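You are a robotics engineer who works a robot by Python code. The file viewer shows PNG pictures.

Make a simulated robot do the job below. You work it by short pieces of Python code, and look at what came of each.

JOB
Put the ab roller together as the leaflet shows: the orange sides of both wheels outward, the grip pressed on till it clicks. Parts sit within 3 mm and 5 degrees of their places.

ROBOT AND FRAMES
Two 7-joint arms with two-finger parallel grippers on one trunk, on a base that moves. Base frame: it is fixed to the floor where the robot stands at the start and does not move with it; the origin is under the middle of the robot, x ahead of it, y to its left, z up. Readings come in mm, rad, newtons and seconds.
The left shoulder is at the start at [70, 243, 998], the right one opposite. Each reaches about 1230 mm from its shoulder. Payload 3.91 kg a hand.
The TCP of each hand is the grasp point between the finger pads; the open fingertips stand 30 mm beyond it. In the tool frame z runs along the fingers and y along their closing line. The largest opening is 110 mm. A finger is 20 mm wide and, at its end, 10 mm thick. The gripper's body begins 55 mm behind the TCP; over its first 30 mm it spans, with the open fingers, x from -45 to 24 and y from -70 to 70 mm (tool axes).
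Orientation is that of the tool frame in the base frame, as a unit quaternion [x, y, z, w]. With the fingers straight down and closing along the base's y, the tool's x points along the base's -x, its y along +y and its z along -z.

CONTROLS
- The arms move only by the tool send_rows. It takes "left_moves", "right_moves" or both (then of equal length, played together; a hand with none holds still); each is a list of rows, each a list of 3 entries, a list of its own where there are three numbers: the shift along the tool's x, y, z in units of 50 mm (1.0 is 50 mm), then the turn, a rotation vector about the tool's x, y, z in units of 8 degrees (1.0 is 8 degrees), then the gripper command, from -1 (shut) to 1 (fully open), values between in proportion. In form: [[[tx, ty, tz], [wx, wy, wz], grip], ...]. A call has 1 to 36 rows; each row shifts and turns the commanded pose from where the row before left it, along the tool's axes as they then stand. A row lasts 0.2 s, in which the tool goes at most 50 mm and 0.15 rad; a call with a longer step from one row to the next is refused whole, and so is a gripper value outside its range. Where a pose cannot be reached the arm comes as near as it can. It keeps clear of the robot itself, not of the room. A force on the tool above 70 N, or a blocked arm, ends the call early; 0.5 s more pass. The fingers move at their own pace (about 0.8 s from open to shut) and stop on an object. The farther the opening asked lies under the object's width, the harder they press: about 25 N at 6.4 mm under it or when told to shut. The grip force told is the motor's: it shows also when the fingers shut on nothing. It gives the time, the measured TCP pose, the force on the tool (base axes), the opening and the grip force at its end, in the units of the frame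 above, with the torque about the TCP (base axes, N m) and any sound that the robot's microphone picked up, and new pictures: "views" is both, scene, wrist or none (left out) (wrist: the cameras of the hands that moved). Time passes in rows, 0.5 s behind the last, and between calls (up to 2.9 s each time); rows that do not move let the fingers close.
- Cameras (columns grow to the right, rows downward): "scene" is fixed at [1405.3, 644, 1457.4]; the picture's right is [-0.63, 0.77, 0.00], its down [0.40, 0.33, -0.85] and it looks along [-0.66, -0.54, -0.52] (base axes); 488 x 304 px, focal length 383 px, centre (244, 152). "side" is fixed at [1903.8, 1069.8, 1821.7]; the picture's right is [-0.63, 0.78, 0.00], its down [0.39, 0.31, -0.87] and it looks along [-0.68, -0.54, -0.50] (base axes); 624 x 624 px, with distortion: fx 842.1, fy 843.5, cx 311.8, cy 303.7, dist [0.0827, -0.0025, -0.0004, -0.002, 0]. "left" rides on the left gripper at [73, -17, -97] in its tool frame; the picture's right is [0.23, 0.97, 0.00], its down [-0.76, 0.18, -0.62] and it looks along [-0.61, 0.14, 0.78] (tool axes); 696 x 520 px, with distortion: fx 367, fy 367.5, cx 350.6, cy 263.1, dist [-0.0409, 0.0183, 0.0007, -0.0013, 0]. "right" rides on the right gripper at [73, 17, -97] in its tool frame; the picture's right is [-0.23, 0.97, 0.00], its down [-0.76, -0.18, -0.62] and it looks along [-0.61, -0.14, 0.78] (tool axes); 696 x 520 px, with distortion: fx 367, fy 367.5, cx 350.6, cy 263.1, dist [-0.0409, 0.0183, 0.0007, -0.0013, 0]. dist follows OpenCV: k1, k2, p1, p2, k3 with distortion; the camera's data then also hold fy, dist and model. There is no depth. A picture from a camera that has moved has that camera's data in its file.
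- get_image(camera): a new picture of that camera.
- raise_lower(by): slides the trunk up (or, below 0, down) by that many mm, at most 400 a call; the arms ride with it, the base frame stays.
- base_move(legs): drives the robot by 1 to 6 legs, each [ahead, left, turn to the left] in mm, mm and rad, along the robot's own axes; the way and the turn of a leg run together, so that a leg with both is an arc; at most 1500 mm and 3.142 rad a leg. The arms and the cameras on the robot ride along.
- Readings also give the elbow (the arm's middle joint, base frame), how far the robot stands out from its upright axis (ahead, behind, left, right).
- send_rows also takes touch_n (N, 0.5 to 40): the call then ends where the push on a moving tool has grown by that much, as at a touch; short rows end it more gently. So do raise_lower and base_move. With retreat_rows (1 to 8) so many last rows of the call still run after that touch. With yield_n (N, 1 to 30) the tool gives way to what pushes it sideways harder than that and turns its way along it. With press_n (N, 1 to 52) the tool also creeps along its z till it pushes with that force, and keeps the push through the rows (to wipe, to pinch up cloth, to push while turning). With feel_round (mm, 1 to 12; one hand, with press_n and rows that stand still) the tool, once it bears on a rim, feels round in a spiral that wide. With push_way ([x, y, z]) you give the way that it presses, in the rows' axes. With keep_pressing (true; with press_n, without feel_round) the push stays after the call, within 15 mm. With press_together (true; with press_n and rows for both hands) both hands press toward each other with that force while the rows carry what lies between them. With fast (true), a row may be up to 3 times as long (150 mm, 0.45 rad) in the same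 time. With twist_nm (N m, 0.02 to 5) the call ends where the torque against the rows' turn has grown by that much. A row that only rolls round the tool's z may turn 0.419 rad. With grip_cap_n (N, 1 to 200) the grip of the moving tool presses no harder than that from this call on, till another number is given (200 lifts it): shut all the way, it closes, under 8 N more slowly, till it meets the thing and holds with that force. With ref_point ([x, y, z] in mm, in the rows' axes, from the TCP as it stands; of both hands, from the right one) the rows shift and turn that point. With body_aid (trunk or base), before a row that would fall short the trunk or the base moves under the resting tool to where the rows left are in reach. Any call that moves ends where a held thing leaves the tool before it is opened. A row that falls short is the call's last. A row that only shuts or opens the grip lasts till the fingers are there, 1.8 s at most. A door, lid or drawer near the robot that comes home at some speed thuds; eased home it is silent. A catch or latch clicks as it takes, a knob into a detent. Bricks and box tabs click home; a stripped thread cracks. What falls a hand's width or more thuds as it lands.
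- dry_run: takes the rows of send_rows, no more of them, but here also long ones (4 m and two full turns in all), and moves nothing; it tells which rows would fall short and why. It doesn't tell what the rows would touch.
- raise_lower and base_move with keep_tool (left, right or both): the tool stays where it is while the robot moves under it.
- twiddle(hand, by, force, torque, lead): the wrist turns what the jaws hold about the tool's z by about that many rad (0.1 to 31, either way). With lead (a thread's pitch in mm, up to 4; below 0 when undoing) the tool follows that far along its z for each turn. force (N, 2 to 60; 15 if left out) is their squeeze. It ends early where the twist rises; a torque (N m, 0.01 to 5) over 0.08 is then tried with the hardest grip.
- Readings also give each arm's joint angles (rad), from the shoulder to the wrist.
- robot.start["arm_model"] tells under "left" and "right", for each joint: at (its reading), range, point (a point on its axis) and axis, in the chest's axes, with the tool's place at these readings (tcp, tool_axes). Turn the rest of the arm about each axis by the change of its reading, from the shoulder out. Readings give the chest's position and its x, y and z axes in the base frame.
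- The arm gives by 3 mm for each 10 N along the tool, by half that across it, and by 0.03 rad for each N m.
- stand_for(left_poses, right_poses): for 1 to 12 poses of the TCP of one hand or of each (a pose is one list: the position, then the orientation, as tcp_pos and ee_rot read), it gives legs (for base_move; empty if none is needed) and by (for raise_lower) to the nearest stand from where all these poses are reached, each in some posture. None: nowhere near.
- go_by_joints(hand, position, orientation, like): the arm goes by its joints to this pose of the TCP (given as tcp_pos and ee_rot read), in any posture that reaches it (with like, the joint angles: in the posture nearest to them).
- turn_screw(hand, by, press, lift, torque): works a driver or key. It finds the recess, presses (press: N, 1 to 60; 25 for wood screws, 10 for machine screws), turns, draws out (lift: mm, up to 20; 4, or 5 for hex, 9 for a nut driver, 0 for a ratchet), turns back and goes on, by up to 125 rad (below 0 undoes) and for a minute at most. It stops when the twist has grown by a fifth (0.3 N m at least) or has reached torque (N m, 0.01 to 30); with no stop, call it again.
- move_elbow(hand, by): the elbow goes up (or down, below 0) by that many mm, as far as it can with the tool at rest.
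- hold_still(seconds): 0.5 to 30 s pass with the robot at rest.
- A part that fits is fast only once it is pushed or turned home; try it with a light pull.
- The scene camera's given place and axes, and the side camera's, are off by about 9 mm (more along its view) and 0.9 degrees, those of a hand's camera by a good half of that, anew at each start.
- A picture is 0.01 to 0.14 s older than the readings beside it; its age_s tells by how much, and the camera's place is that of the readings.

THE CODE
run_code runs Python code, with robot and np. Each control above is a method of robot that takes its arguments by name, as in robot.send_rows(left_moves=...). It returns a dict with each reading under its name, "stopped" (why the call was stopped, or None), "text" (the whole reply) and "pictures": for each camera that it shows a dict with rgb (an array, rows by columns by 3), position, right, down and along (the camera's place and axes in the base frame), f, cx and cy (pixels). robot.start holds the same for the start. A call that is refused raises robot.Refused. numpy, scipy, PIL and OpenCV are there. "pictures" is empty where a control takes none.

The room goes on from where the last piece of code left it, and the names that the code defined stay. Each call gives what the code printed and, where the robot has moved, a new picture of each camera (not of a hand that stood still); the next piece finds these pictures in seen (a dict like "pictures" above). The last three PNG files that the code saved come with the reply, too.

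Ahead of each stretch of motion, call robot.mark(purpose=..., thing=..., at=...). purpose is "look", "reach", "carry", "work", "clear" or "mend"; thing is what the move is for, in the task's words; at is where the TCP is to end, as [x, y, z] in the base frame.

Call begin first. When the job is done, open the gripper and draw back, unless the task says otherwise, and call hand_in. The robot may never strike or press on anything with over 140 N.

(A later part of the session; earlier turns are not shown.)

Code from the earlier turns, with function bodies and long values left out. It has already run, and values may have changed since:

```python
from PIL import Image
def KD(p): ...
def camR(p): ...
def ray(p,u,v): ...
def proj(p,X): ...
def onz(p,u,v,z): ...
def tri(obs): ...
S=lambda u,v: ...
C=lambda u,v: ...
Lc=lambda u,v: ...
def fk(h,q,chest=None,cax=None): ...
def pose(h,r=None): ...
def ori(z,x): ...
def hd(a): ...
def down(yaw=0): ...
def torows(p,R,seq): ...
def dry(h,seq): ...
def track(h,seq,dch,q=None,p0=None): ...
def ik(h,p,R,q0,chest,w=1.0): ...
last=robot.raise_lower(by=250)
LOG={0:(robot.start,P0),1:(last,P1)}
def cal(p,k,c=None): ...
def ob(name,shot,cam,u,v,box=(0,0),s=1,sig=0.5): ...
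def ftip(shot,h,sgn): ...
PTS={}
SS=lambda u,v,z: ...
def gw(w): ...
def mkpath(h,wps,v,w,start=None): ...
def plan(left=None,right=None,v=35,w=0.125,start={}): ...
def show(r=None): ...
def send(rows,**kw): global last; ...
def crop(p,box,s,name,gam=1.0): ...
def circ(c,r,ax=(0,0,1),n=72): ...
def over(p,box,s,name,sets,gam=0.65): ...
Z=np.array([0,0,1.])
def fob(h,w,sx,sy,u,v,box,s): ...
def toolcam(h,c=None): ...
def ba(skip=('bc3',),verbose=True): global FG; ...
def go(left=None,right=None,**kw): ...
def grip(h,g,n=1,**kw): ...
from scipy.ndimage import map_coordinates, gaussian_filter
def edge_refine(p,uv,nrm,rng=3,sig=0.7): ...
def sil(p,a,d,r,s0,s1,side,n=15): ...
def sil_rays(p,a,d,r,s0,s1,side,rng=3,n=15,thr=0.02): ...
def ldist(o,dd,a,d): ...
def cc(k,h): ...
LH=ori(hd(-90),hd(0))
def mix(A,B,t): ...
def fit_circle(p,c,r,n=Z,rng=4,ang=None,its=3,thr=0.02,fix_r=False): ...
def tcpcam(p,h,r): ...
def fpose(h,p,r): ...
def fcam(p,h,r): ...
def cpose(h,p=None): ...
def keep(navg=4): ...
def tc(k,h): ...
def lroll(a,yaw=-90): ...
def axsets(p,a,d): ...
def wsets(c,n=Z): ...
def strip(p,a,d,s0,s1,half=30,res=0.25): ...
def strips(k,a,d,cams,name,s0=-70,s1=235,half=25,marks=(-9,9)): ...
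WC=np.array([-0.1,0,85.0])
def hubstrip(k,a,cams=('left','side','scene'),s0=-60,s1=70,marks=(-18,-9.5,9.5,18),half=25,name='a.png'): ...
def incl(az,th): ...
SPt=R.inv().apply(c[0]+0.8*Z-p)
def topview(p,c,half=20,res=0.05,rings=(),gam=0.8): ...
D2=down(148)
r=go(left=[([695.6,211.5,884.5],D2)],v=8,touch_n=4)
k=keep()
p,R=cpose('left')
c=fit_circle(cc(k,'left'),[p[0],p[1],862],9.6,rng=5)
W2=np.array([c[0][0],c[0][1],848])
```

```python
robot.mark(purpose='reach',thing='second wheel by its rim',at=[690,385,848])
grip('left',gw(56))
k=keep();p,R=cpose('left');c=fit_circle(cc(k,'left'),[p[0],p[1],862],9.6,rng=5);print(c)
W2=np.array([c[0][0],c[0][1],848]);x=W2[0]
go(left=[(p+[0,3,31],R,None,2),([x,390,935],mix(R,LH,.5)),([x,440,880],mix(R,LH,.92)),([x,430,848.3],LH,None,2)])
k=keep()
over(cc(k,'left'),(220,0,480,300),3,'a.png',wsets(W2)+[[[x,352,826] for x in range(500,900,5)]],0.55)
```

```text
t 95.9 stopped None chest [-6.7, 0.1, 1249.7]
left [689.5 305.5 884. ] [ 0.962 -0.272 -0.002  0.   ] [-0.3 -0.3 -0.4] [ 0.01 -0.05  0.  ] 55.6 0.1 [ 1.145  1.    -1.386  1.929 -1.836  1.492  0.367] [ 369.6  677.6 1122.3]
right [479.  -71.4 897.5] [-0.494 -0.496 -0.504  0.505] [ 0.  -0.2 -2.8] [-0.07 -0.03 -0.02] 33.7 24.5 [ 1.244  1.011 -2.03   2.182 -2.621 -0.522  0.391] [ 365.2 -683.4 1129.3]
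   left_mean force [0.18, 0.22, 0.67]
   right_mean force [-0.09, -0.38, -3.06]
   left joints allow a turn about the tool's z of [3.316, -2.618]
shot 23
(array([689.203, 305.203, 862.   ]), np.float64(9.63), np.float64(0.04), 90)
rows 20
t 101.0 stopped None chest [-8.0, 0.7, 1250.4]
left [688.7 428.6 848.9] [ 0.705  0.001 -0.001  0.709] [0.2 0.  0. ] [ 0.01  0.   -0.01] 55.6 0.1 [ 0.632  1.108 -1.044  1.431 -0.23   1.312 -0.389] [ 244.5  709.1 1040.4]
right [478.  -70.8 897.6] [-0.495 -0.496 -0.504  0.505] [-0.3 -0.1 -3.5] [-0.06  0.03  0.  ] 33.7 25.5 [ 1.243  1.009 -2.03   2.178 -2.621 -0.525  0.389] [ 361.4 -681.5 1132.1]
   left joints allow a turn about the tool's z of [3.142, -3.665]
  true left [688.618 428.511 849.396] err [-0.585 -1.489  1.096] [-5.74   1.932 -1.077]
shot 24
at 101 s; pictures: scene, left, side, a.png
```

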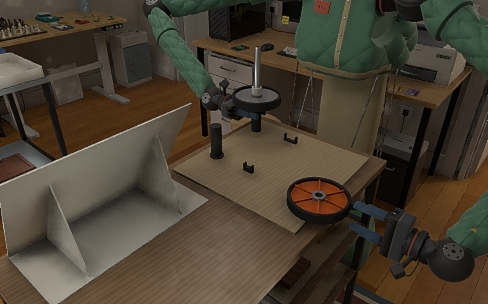

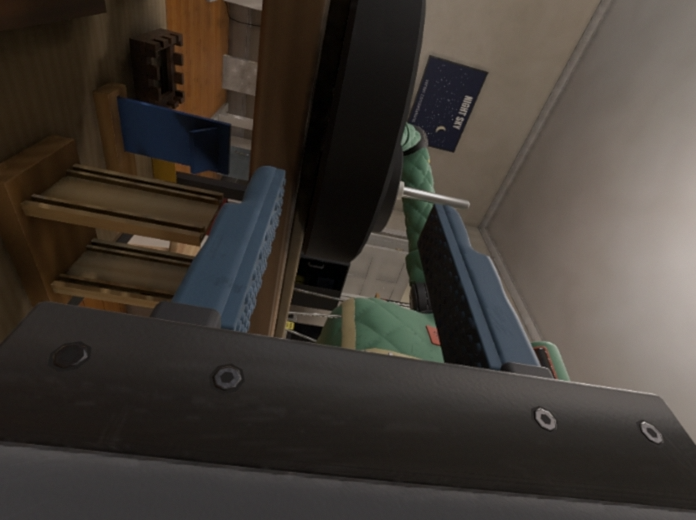

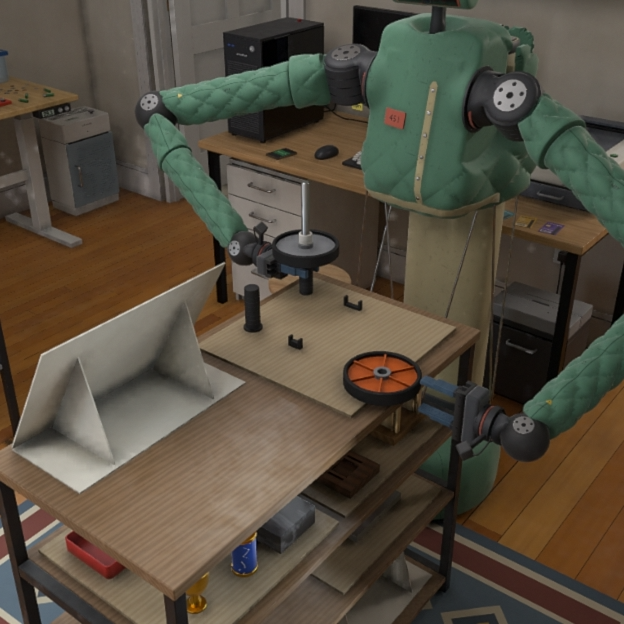

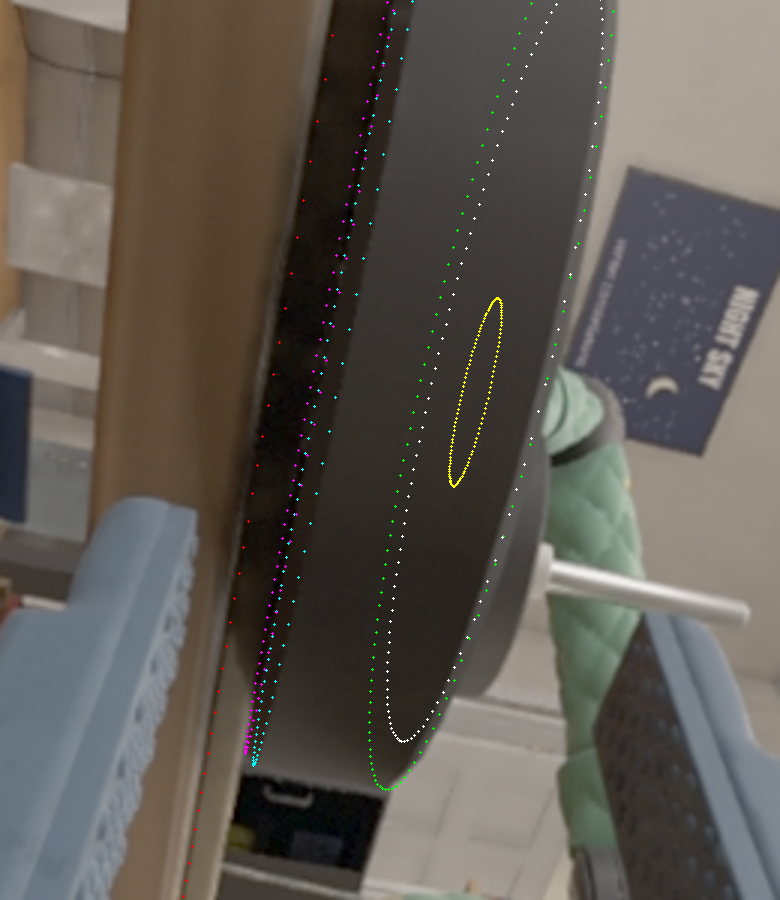

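```python
r=go(left=[([689,388.5,848],LH,gw(44))],v=12,touch_n=4)
if r and not r['stopped']:
    grip('left',-1)
k=keep();p,R=cpose('left')
WC2=R.inv().apply(W2+[-0.2,0.3,0]-p);WC2[1]=0;print(WC2)
over(cc(k,'left'),(260,0,480,330),3,'b.png',wsets(p+R.apply(WC2),R.apply([0,1,0])),0.55)
if 29<last['left_gripper_width']<31:
    TIP=np.array([478.6,-63.3,1119]);L2=ori(hd(-100),hd(-10))
    tg=TIP+[0,0,25]-L2.apply(WC2);print(tg)
    robot.mark(purpose='carry',thing='second wheel',at=[float(tg[0]),float(tg[1]),1009])
    go(left=[(p+[0,-1,40],R,None,3),([672,345,950],mix(R,L2,.2)),([590,225,1070],mix(R,L2,.7)),([515,135,1144],L2),(tg+[2,18,3],L2),(tg,L2,None,2)],v=28)
    k=keep();hubstrip(k,TIP)
```

```text
rows 6
t 103.4 stopped None chest [-8.0, 0.6, 1250.3]
left [688.9 389.  845.7] [ 0.708 -0.002  0.001  0.706] [0.2 0.4 0.5] [-0.01  0.    0.01] 43.6 0.1 [ 0.628  1.086 -1.045  1.484 -0.255  1.239 -0.38 ] [ 252.1  706.6 1030.4]
right [478.  -70.7 897.6] [ 0.495  0.496  0.505 -0.505] [-0.3  0.3 -4.3] [-0.04  0.    0.  ] 33.7 24.5 [ 1.243  1.009 -2.03   2.178 -2.621 -0.524  0.389] [ 361.4 -681.5 1132.1]
   left joints allow a turn about the tool's z of [3.142, -3.665]
  true left [689.127 388.993 846.479] err [ 0.127  0.493 -1.521] [ 3.188 -4.24  -0.61 ]
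t 104.2 stopped None chest [-8.0, 0.5, 1250.4]
left [689.  389.4 845.8] [ 0.707 -0.002  0.001  0.707] [ 0.1 -1.   1.3] [-0.05  0.06 -0.06] 30.0 24.8 [ 0.627  1.084 -1.044  1.482 -0.251  1.243 -0.384] [ 251.2  704.6 1032.5]
right [478.  -70.8 897.6] [-0.494 -0.496 -0.504  0.506] [ 0.3  0.5 -3.5] [-0.08 -0.03  0.03] 33.7 24.9 [ 1.243  1.009 -2.03   2.178 -2.621 -0.524  0.389] [ 361.4 -681.5 1132.1]
   left_mean force [0.3, -0.06, 0.45]
   right_mean force [0.17, 0.4, -3.39]
   left joints allow a turn about the tool's z of [3.142, -3.665]
shot 25
[-0.023  0.    83.415]
[ 493.107   18.844 1144.   ]
rows 27
t 110.4 stopped None chest [-8.1, -0.3, 1249.5]
left [ 494.1   18.6 1144.7] [ 0.708 -0.06  -0.063  0.701] [ 0.4  0.4 -2.3] [ 0.11 -0.05  0.  ] 30.0 24.9 [ 1.033  0.981 -1.218  2.337 -0.538  0.476  0.293] [ 360.1  672.3 1091.1]
right [478.1 -71.5 896.7] [-0.494 -0.496 -0.504  0.506] [ 0.4  0.5 -2.4] [-0.07 -0.03 -0.02] 33.7 24.8 [ 1.244  1.009 -2.028  2.18  -2.621 -0.524  0.389] [ 361.4 -681.5 1132.1]
   left joints allow a turn about the tool's z of [4.014, -4.189]
  true left [ 493.834   18.406 1144.901] err [ 0.727 -0.437  0.901] [9.066 2.452 0.203]
shot 26
left right of strip = [-0.849  0.528  0.   ] centre px 250.5
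side right of strip = [-0.626  0.78   0.   ] centre px 751.5
scene right of strip = [-0.61   0.793  0.   ] centre px 1252.5
at 110 s; pictures: scene, left, side, b.png, a.png
```

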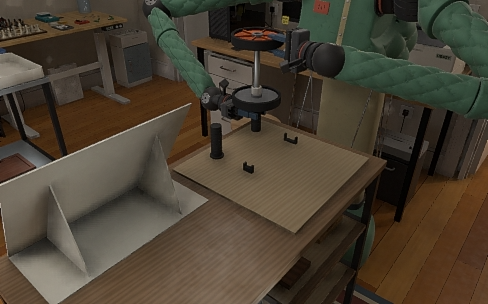

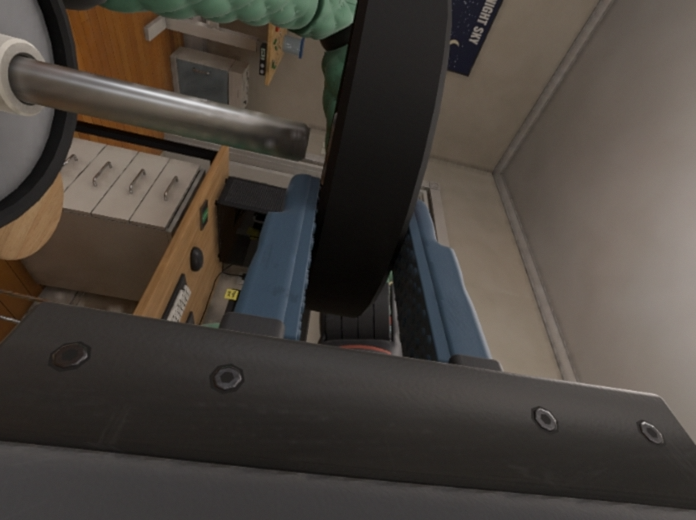

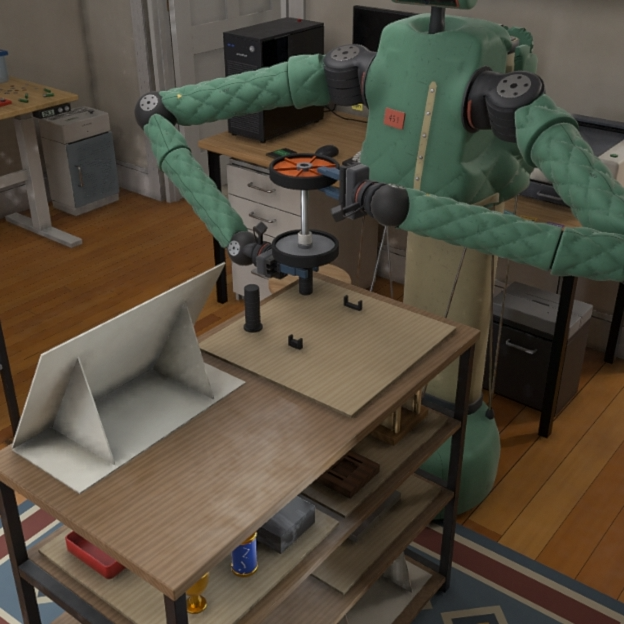

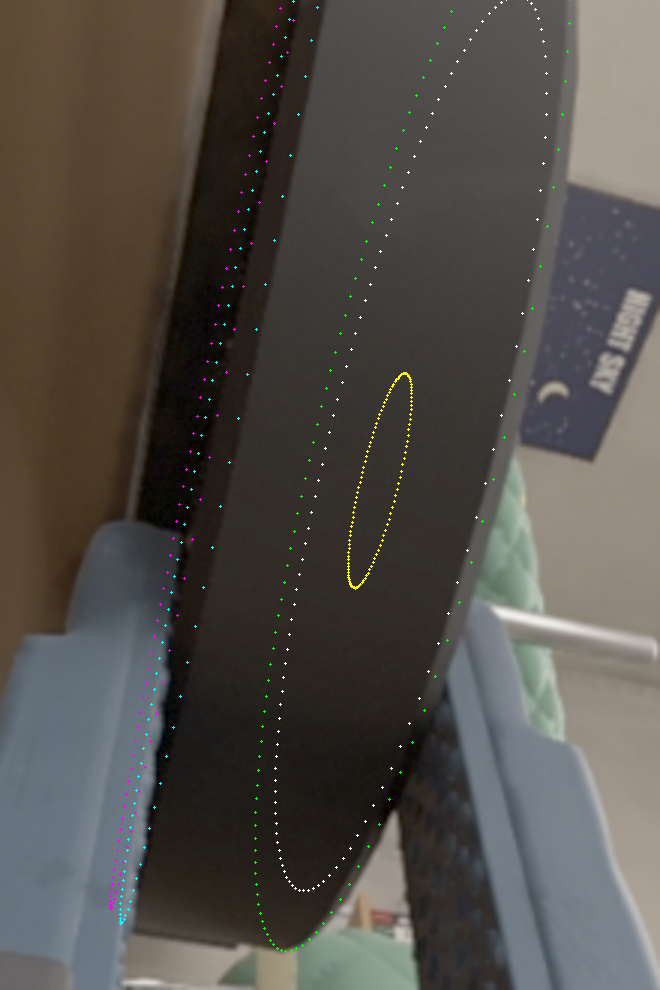

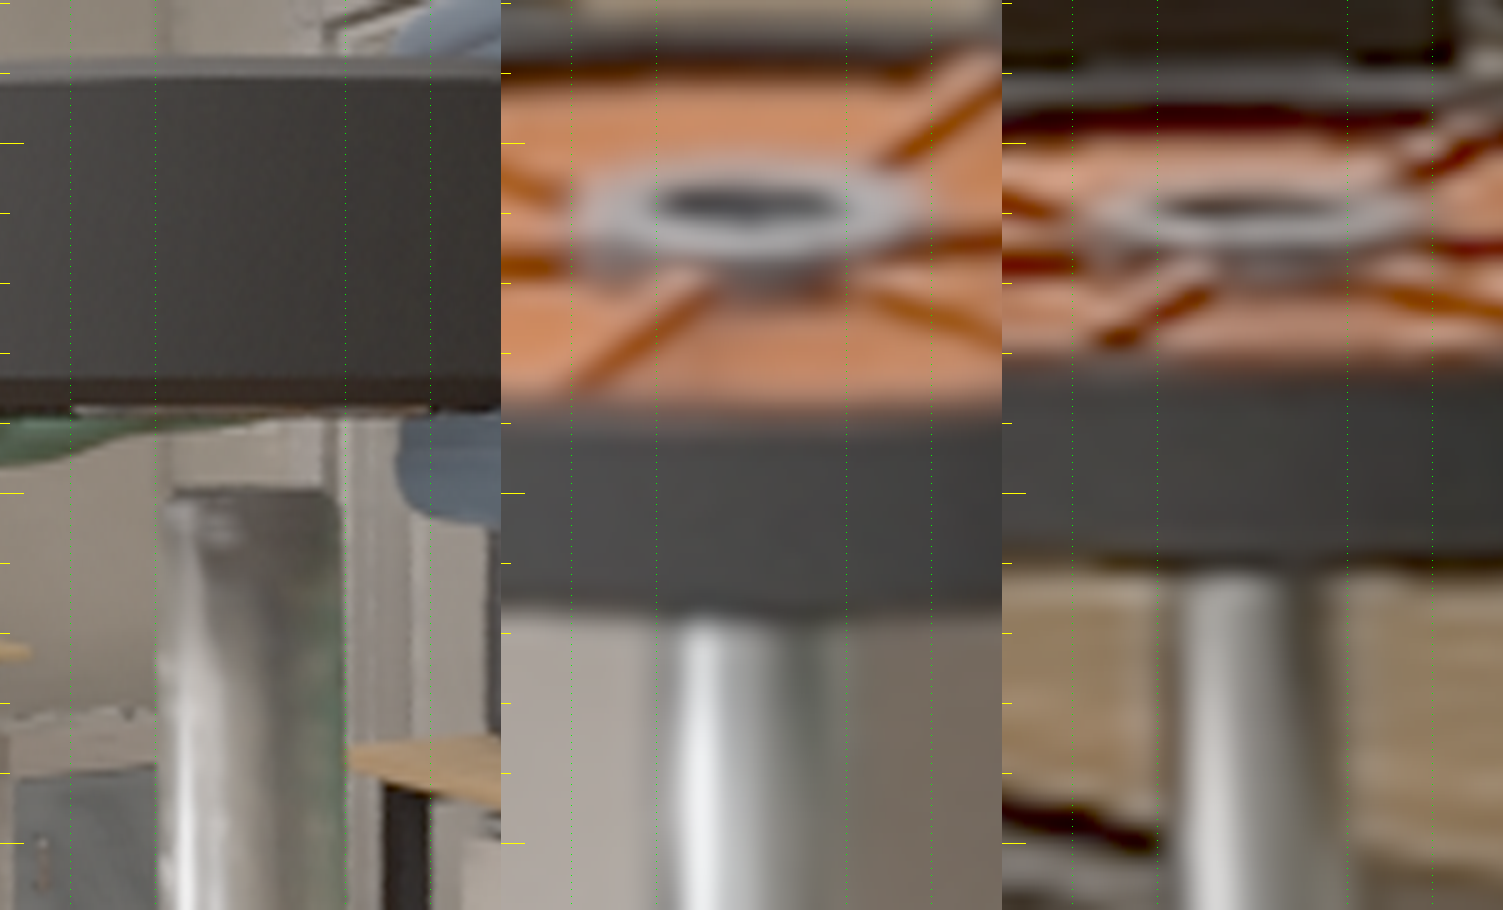

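```python
out=[]
for kk in (13,26):
    p=tc(kk,'left');o=p['position'];ang=np.radians(np.arange(10,52,0.03));el=np.arange(-0.04,0.33,0.001)
    D=np.stack([-np.sin(ang)[None,:]+0*el[:,None],el[:,None]+0*ang[None,:],np.cos(ang)[None,:]+0*el[:,None]],-1)
    uv=proj(p,(o+200*D).reshape(-1,3));img=np.stack([map_coordinates(p['rgb'][...,c].astype(float),[uv[:,1],uv[:,0]],order=3) for c in range(3)],-1).reshape(len(el),len(ang),3)
    img=np.ascontiguousarray((255*np.clip(img/255,0,1)**0.5).astype(np.uint8))
    c=(WC if kk==13 else WC2)-o;L=np.hypot(c[0],c[2]);a0=np.arctan2(-c[0],c[2])
    for a_ in (a0-np.arcsin(18/L),a0+np.arcsin(18/L),a0+np.arcsin(80/L)):
        j=np.argmin(abs(ang-a_));img[::6,j]=(0,255,0);print(kk,j,L)
    out.append(img)
Image.fromarray(np.concatenate(out,0)).save('a.png')
```

```text
13 204 192.50717717395028
13 562 192.50717717395028
13 1202 192.50717717395028
26 208 191.00449980916972
26 569 191.00449980916972
26 1214 191.00449980916972
at 110 s; pictures: a.png
```

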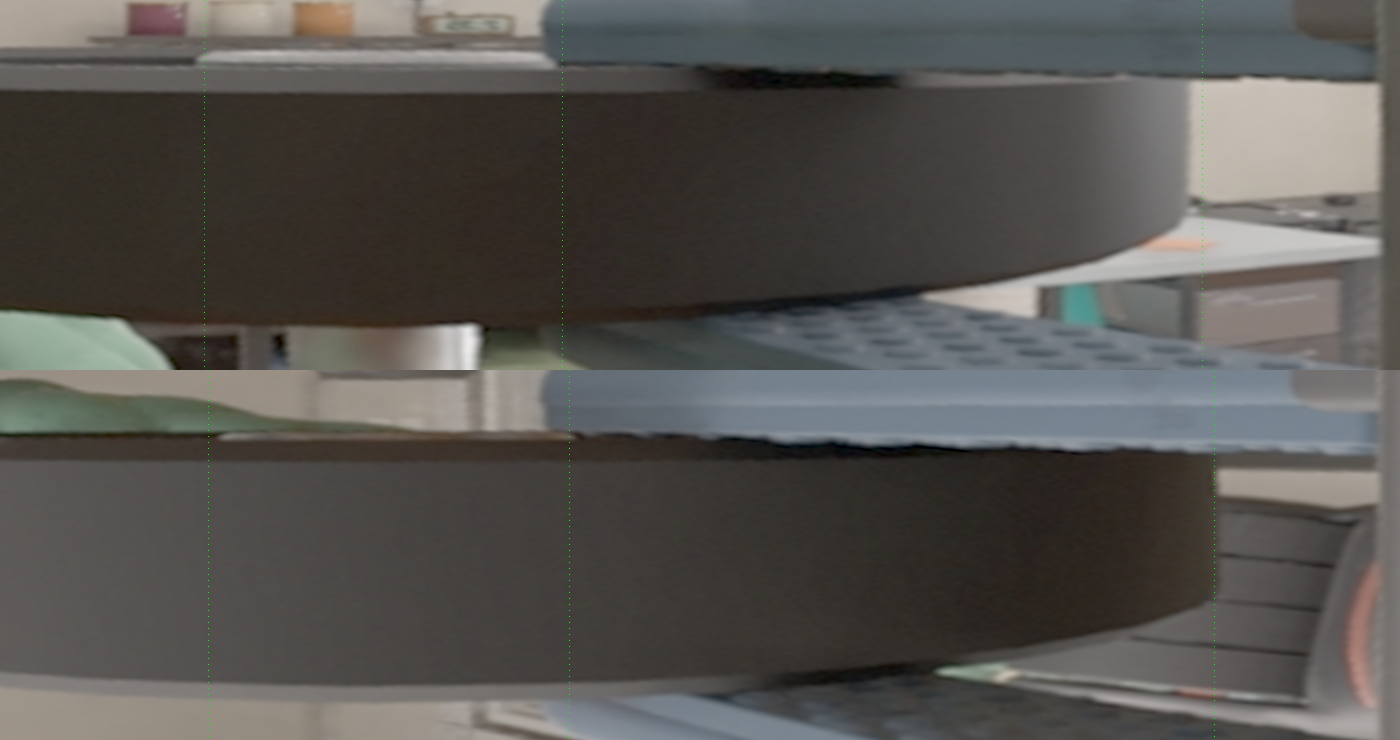

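```python
p,R=cpose('left');q=p+[-0.5,-0.7,0];R1=mix(R,L2,.7)
r=go(left=[(q+[0,0,-5],R1,None,1.5),(q+[0,0,-16],R1,None,4),(q+[0,0,-42],R1)],v=5,touch_n=3)
if r and not r['stopped']:
    p,R=cpose('left')
    r=go(left=[([p[0],p[1]+0.4,1026],R)],v=16)
    if r and not r['stopped']:
        p,R=cpose('left')
        go(left=[([p[0],p[1],1015],R),([p[0],p[1],1005],R,None,3.5)],v=5,touch_n=4)
k=keep();hubstrip(k,TIP,s0=-170,s1=-40)
```

```text
rows 14
t 113.5 stopped None chest [-8.1, -0.4, 1249.5]
left [ 493.1   17.  1102.5] [ 0.704 -0.06  -0.062  0.705] [ 0.  -0.4 -1.5] [ 0.15 -0.04  0.01] 30.0 24.9 [ 0.948  0.97  -1.216  2.313 -0.546  0.492  0.211] [ 350.4  666.4 1063.3]
right [478.2 -71.6 896.8] [-0.495 -0.495 -0.504  0.506] [-0.1  0.2 -1. ] [-0.04  0.01  0.01] 33.7 24.9 [ 1.244  1.009 -2.03   2.18  -2.621 -0.524  0.391] [ 361.4 -681.5 1132.1]
   left joints allow a turn about the tool's z of [3.84, -4.189]
  true left [ 493.431   17.174 1102.874] err [ 0.097 -0.533 -0.026] [-3.573  2.098  1.363]
rows 8
t 115.5 stopped None chest [-8.3, -0.4, 1249.5]
left [ 494.    16.9 1027.8] [ 0.704 -0.06  -0.063  0.705] [ 0.4 -0.8 -2.3] [ 0.14 -0.06 -0.01] 30.0 25.5 [ 0.812  0.949 -1.22   2.25  -0.565  0.534  0.079] [ 327.2  661.  1021.3]
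right [478.1 -71.7 896.8] [-0.494 -0.495 -0.505  0.506] [-0.4  0.8 -2.5] [-0.05  0.01  0.  ] 33.7 24.8 [ 1.244  1.009 -2.03   2.178 -2.621 -0.524  0.391] [ 361.4 -681.5 1132.1]
   left joints allow a turn about the tool's z of [3.665, -4.363]
  true left [ 493.439   17.258 1027.477] err [ 0.008 -0.316  1.477] [ 0.184  0.415 -0.422]
rows 9
t 117.7 stopped stopped in row 8 (left hand): the force on the tool changed by as much as was asked; the commanded pose now lies on the row's line, as far along as the tool got chest [-8.4, -0.4, 1249.4]
left [ 494.1   18.8 1005.4] [ 0.704 -0.06  -0.062  0.705] [-0.4  0.9 -1.1] [ 0.12 -0.04  0.01] 30.0 25.0 [ 0.777  0.944 -1.218  2.231 -0.567  0.546  0.042] [ 321.9  659.7 1011.8]
right [478.1 -71.6 896.8] [-0.494 -0.496 -0.504  0.506] [ 0.7 -0.5 -2.8] [-0.04  0.02  0.  ] 33.7 25.1 [ 1.244  1.009 -2.03   2.18  -2.621 -0.522  0.391] [ 361.4 -681.5 1132.1]
   left joints allow a turn about the tool's z of [3.665, -4.363]
   stopped in row 8 (left hand) the force on the tool changed by as much as was asked; the commanded pose now lies on the row's line, as far along as the tool got
  true left [ 493.626   18.9   1005.782] err [0.187 1.642 0.782] [-0.688 -1.286  0.066]
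shot 27
left right of strip = [-0.851  0.526  0.   ] centre px 250.5
side right of strip = [-0.626  0.78   0.   ] centre px 751.5
scene right of strip = [-0.61   0.793  0.   ] centre px 1252.5
at 118 s; pictures: scene, left, side, a.png
```

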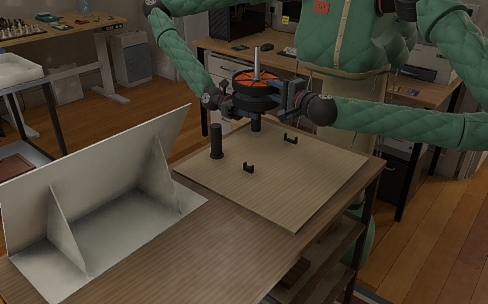

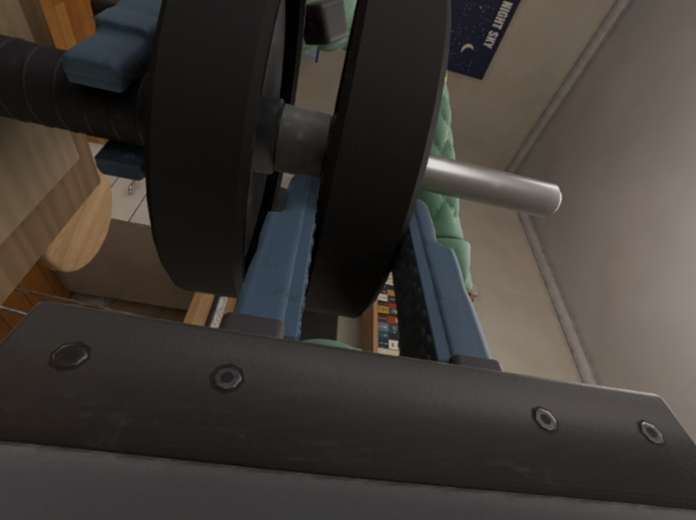

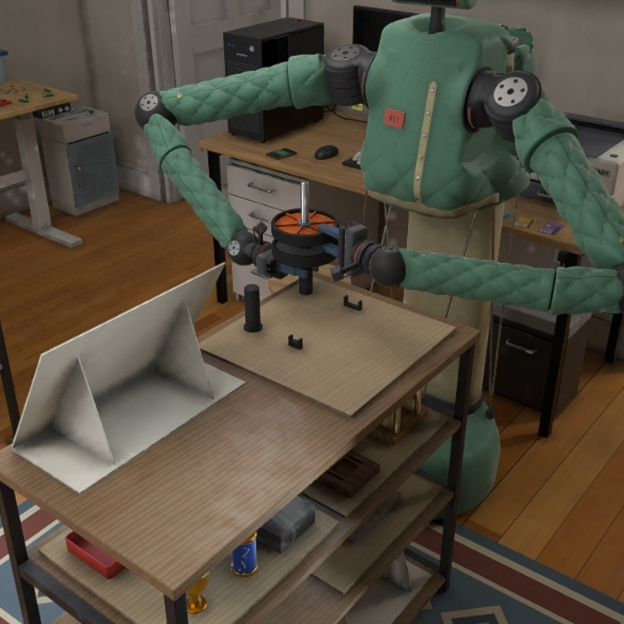

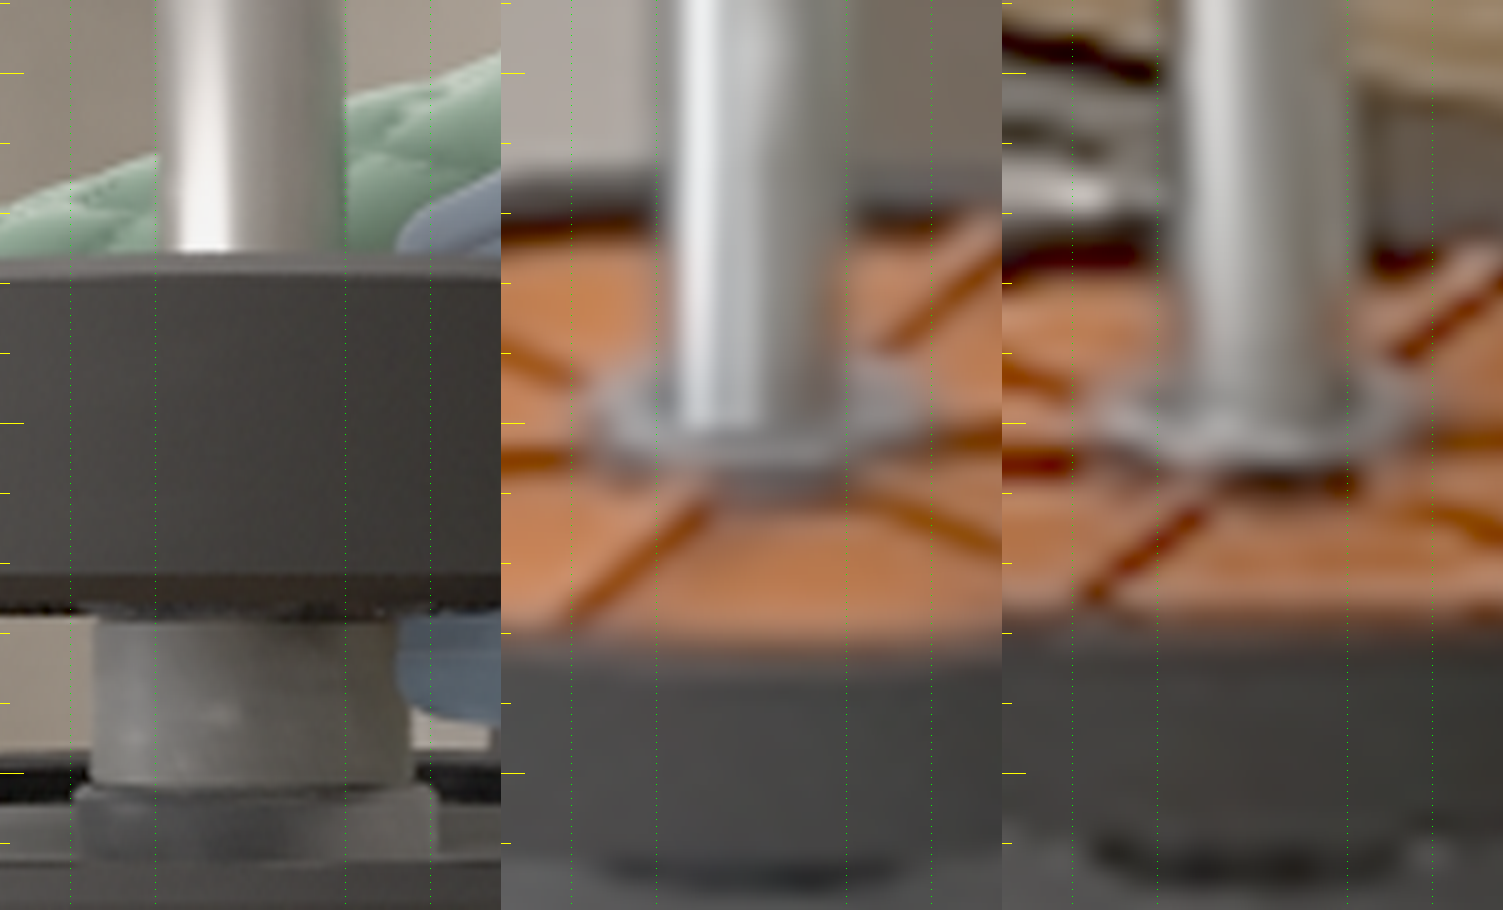

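```python
robot.mark(purpose='clear',thing='second wheel',at=[503,72,1006])
grip('left',gw(40))
GP=PTS['griptop'].copy();DG=down(90)
print(GP,fit_circle(cc(16,'left'),[GP[0],GP[1],833.5],22,ang=lambda uv:uv[:,1]>175))
robot.mark(purpose='reach',thing='loose grip',at=[float(GP[0]),float(GP[1]),885])
p,R=cpose('left')
go(left=[(p-R.apply([0,0,50]),R,None,2.5),([600,60,1015],mix(R,DG,.45),gw(60)),([GP[0]-8,GP[1]+10,1000],mix(R,DG,.93)),([GP[0],GP[1],972],DG,None,1.5)])
k=keep()
def gsets(b,n=Z): return [circ(b+s*np.array(n),r,n) for s,r in ((1,22),(4.5,22),(104.8,15.5),(103.3,17))]
over(cc(k,'left'),(250,60,480,290),4,'a.png',gsets(np.array([GP[0],GP[1],832.5])),0.5)
```

```text
t 118.5 stopped None chest [-8.4, -0.4, 1249.5]
left [ 494.    18.6 1005.5] [ 0.704 -0.06  -0.062  0.705] [ 0.  -0.3  0.4] [-0.01 -0.03  0.03] 39.9 0.0 [ 0.777  0.944 -1.218  2.231 -0.569  0.546  0.044] [ 321.9  659.7 1011.8]
right [478.1 -71.6 896.8] [-0.494 -0.497 -0.504  0.506] [-0.3 -0.1 -2.7] [-0.08 -0.03 -0.04] 33.7 24.7 [ 1.246  1.009 -2.03   2.18  -2.621 -0.522  0.391] [ 361.4 -681.5 1132.1]
   left_mean force [-0.06, 0.05, -0.3]
   right_mean force [-0.19, -0.22, -2.31]
   left joints allow a turn about the tool's z of [3.665, -4.363]
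[684.187 -49.791 937.28 ] (array([686.017, -50.069, 833.5  ]), np.float64(22.38), np.float64(0.11), 42)
rows 22
t 123.5 stopped None chest [-6.3, -2.1, 1249.1]
left [682.6 -51.7 974.3] [-0.706  0.708  0.001 -0.001] [0.2 0.1 0.9] [-0.01 -0.01  0.  ] 59.9 0.0 [ 1.485  0.433 -1.639  1.838 -1.665  1.491 -0.161] [ 574.3  437.  1200. ]
right [478.2 -72.  896.7] [ 0.494  0.495  0.506 -0.505] [ 1.4 -0.4 -1.8] [-0.02  0.01  0.02] 33.7 25.3 [ 1.244  1.009 -2.028  2.182 -2.62  -0.52   0.387] [ 363.  -683.  1131.9]
   left joints allow a turn about the tool's z of [2.793, -3.142]
  true left [682.756 -51.596 973.648] err [-1.431 -1.806  1.648] [-0.375  3.063 -1.797]
shot 28
at 124 s; pictures: scene, left, side, a.png
```

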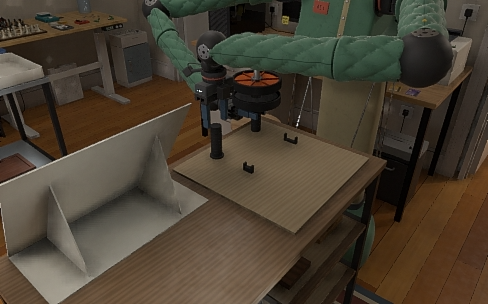

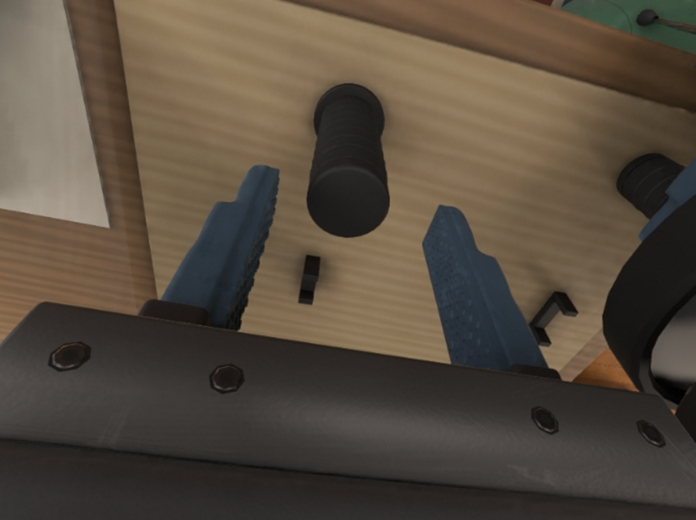

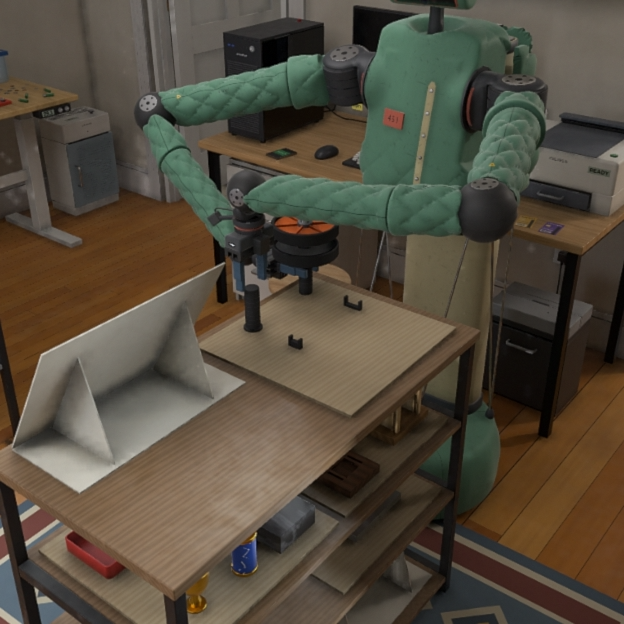

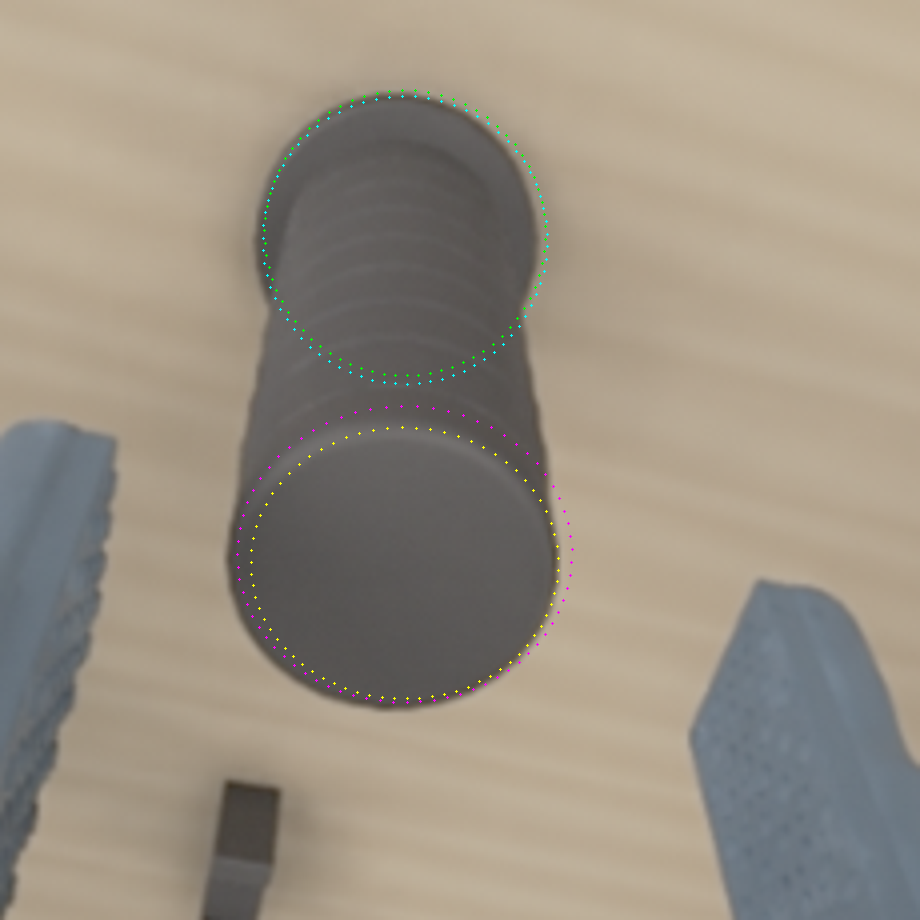

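```python
r=go(left=[([685.2,-49.6,905],DG,gw(52))],v=16)
r=go(left=[([685.3,-49.5,885],DG,gw(48))],v=5,touch_n=3)
grip('left',-1)
k=keep();p,R=cpose('left')
c=fit_circle(cc(k,'left'),[p[0],-49.4,833.5],22,ang=lambda uv:uv[:,1]<np.min(uv[:,1])+42);print(c)
GB=R.inv().apply(c[0]-Z-p);print(GB)
over(cc(k,'left'),(250,80,480,360),3,'a.png',gsets(c[0]-Z)+[sil(cc(k,'left'),c[0],Z,17,5,100,s,30) for s in (1,-1)],0.5)
```

```text
rows 8
t 125.4 stopped None chest [-6.3, -2.1, 1249.1]
left [686.1 -49.7 904.2] [-0.707  0.707 -0.001  0.   ] [-0.8 -0.1 -0.2] [ 0.    0.03 -0.01] 52.7 0.0 [ 1.415  0.426 -1.684  1.805 -1.747  1.431 -0.173] [ 570.9  433.4 1164.1]
right [478.2 -72.  896.7] [-0.493 -0.496 -0.504  0.506] [ 0.9  1.2 -2. ] [-0.02 -0.03  0.  ] 33.7 24.8 [ 1.244  1.009 -2.028  2.183 -2.62  -0.52   0.387] [ 363.4 -682.6 1131.2]
   left joints allow a turn about the tool's z of [2.793, -3.316]
  true left [685.845 -49.579 904.473] err [ 0.645  0.021 -0.527] [-0.97  -1.506 -0.492]
rows 6
t 127.1 stopped None chest [-6.4, -2.2, 1249.1]
left [685.7 -49.9 885. ] [ 0.708 -0.707  0.001  0.   ] [0.2 0.3 0.5] [-0.03 -0.03  0.01] 49.9 0.1 [ 1.396  0.421 -1.696  1.792 -1.768  1.415 -0.176] [ 571.8  427.  1155.8]
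right [478.  -71.1 896.6] [ 0.494  0.495  0.505 -0.505] [-0.1  0.4 -2.7] [-0.07  0.   -0.02] 33.7 25.1 [ 1.244  1.009 -2.028  2.182 -2.62  -0.52   0.387] [ 363.4 -682.6 1131.2]
   left joints allow a turn about the tool's z of [2.793, -3.316]
  true left [685.79  -50.065 885.13 ] err [ 0.49  -0.565  0.13 ] [-1.046 -1.448  0.297]
t 128.1 stopped None chest [-6.4, -2.2, 1249.1]
left [686.  -49.9 884.6] [ 0.708 -0.707  0.    -0.001] [ 0.6 -0.3  1.7] [ 0.06 -0.02 -0.02] 32.6 25.3 [ 1.396  0.421 -1.696  1.791 -1.768  1.415 -0.176] [ 573.2  427.6 1153.2]
right [478.  -71.1 896.6] [-0.493 -0.496 -0.504  0.506] [-0.3  0.2 -2.4] [-0.03 -0.04  0.01] 33.7 24.3 [ 1.244  1.009 -2.028  2.182 -2.62  -0.52   0.387] [ 365.6 -684.5 1132. ]
   left_mean force [-0.17, 0.26, 0.66]
   right_mean force [0.46, 0.5, -2.48]
   left joints allow a turn about the tool's z of [2.793, -3.316]
shot 29
(array([686.069, -48.891, 833.5  ]), np.float64(21.93), np.float64(0.04), 39)
[-1.116  0.071 52.25 ]
at 128 s; pictures: scene, left, side, a.png
```

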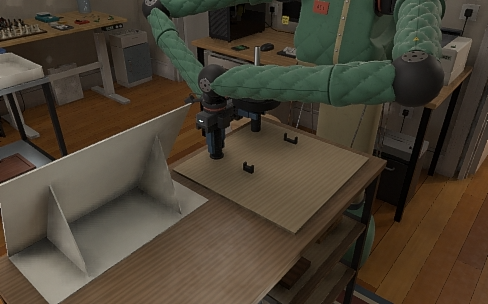

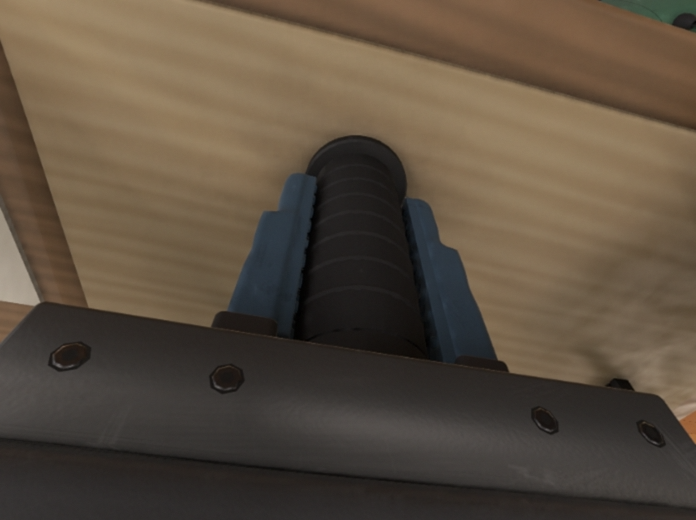

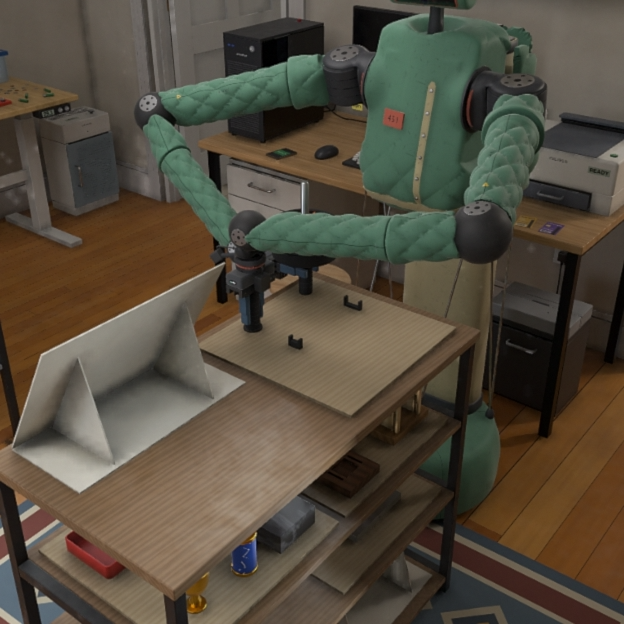

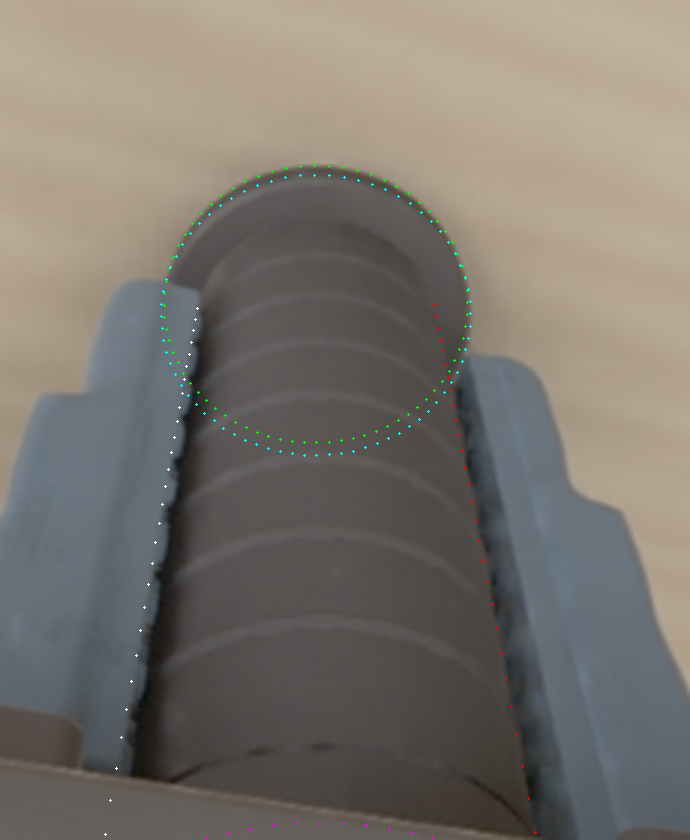

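```python
p,R=cpose('left');tg=TIP+[0,0,8]-DG.apply(GB);print(tg)
robot.mark(purpose='carry',thing='loose grip',at=[float(tg[0]),float(tg[1]),1075])
go(left=[(p+[0,0,40],R,None,2),([665,-52,1080],DG),([600,-57,1172],DG),(tg+[25,1,6],DG),(tg,DG,None,2)],v=32)
k=keep();hubstrip(k,TIP,s0=-110,s1=30,marks=(-22,-9.5,9.5,22),half=26)
p,R=cpose('left');print(p+R.apply(GB))
print(fit_circle(cc(k,'left'),[TIP[0],TIP[1],1021],18,ang=lambda uv:uv[:,1]<np.min(uv[:,1])+30))
```

```text
[ 478.671  -64.416 1179.25 ]
rows 19
t 132.8 stopped None chest [-6.3, -3.0, 1248.2]
left [ 478.6  -63.1 1180.8] [ 0.708 -0.707  0.     0.   ] [ 0.2 -0.7 -0.8] [ 0.01 -0.01 -0.01] 32.6 25.1 [ 1.714  0.422 -1.443  2.225 -1.349  1.634  0.248] [ 572.1  426.5 1323.6]
right [478.  -71.1 896.6] [-0.494 -0.496 -0.505  0.505] [-0.6  0.6 -2.1] [-0.05 -0.04 -0.01] 33.7 24.5 [ 1.244  1.009 -2.028  2.182 -2.62  -0.518  0.389] [ 363.4 -681.2 1129. ]
   left joints allow a turn about the tool's z of [3.316, -2.793]
  true left [ 478.318  -63.326 1180.296] err [-0.353  1.09   1.045] [-0.536  0.2    0.743]
shot 30
left right of strip = [ 0.968  0.249 -0.   ] centre px 260.5
side right of strip = [-0.626  0.78   0.   ] centre px 781.5
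scene right of strip = [-0.61   0.793  0.   ] centre px 1302.5
[ 478.236  -62.238 1128.045]
(array([ 478.945,  -62.955, 1021.   ]), np.float64(18.27), np.float64(0.05), 46)
at 133 s; pictures: scene, left, side, a.png
```

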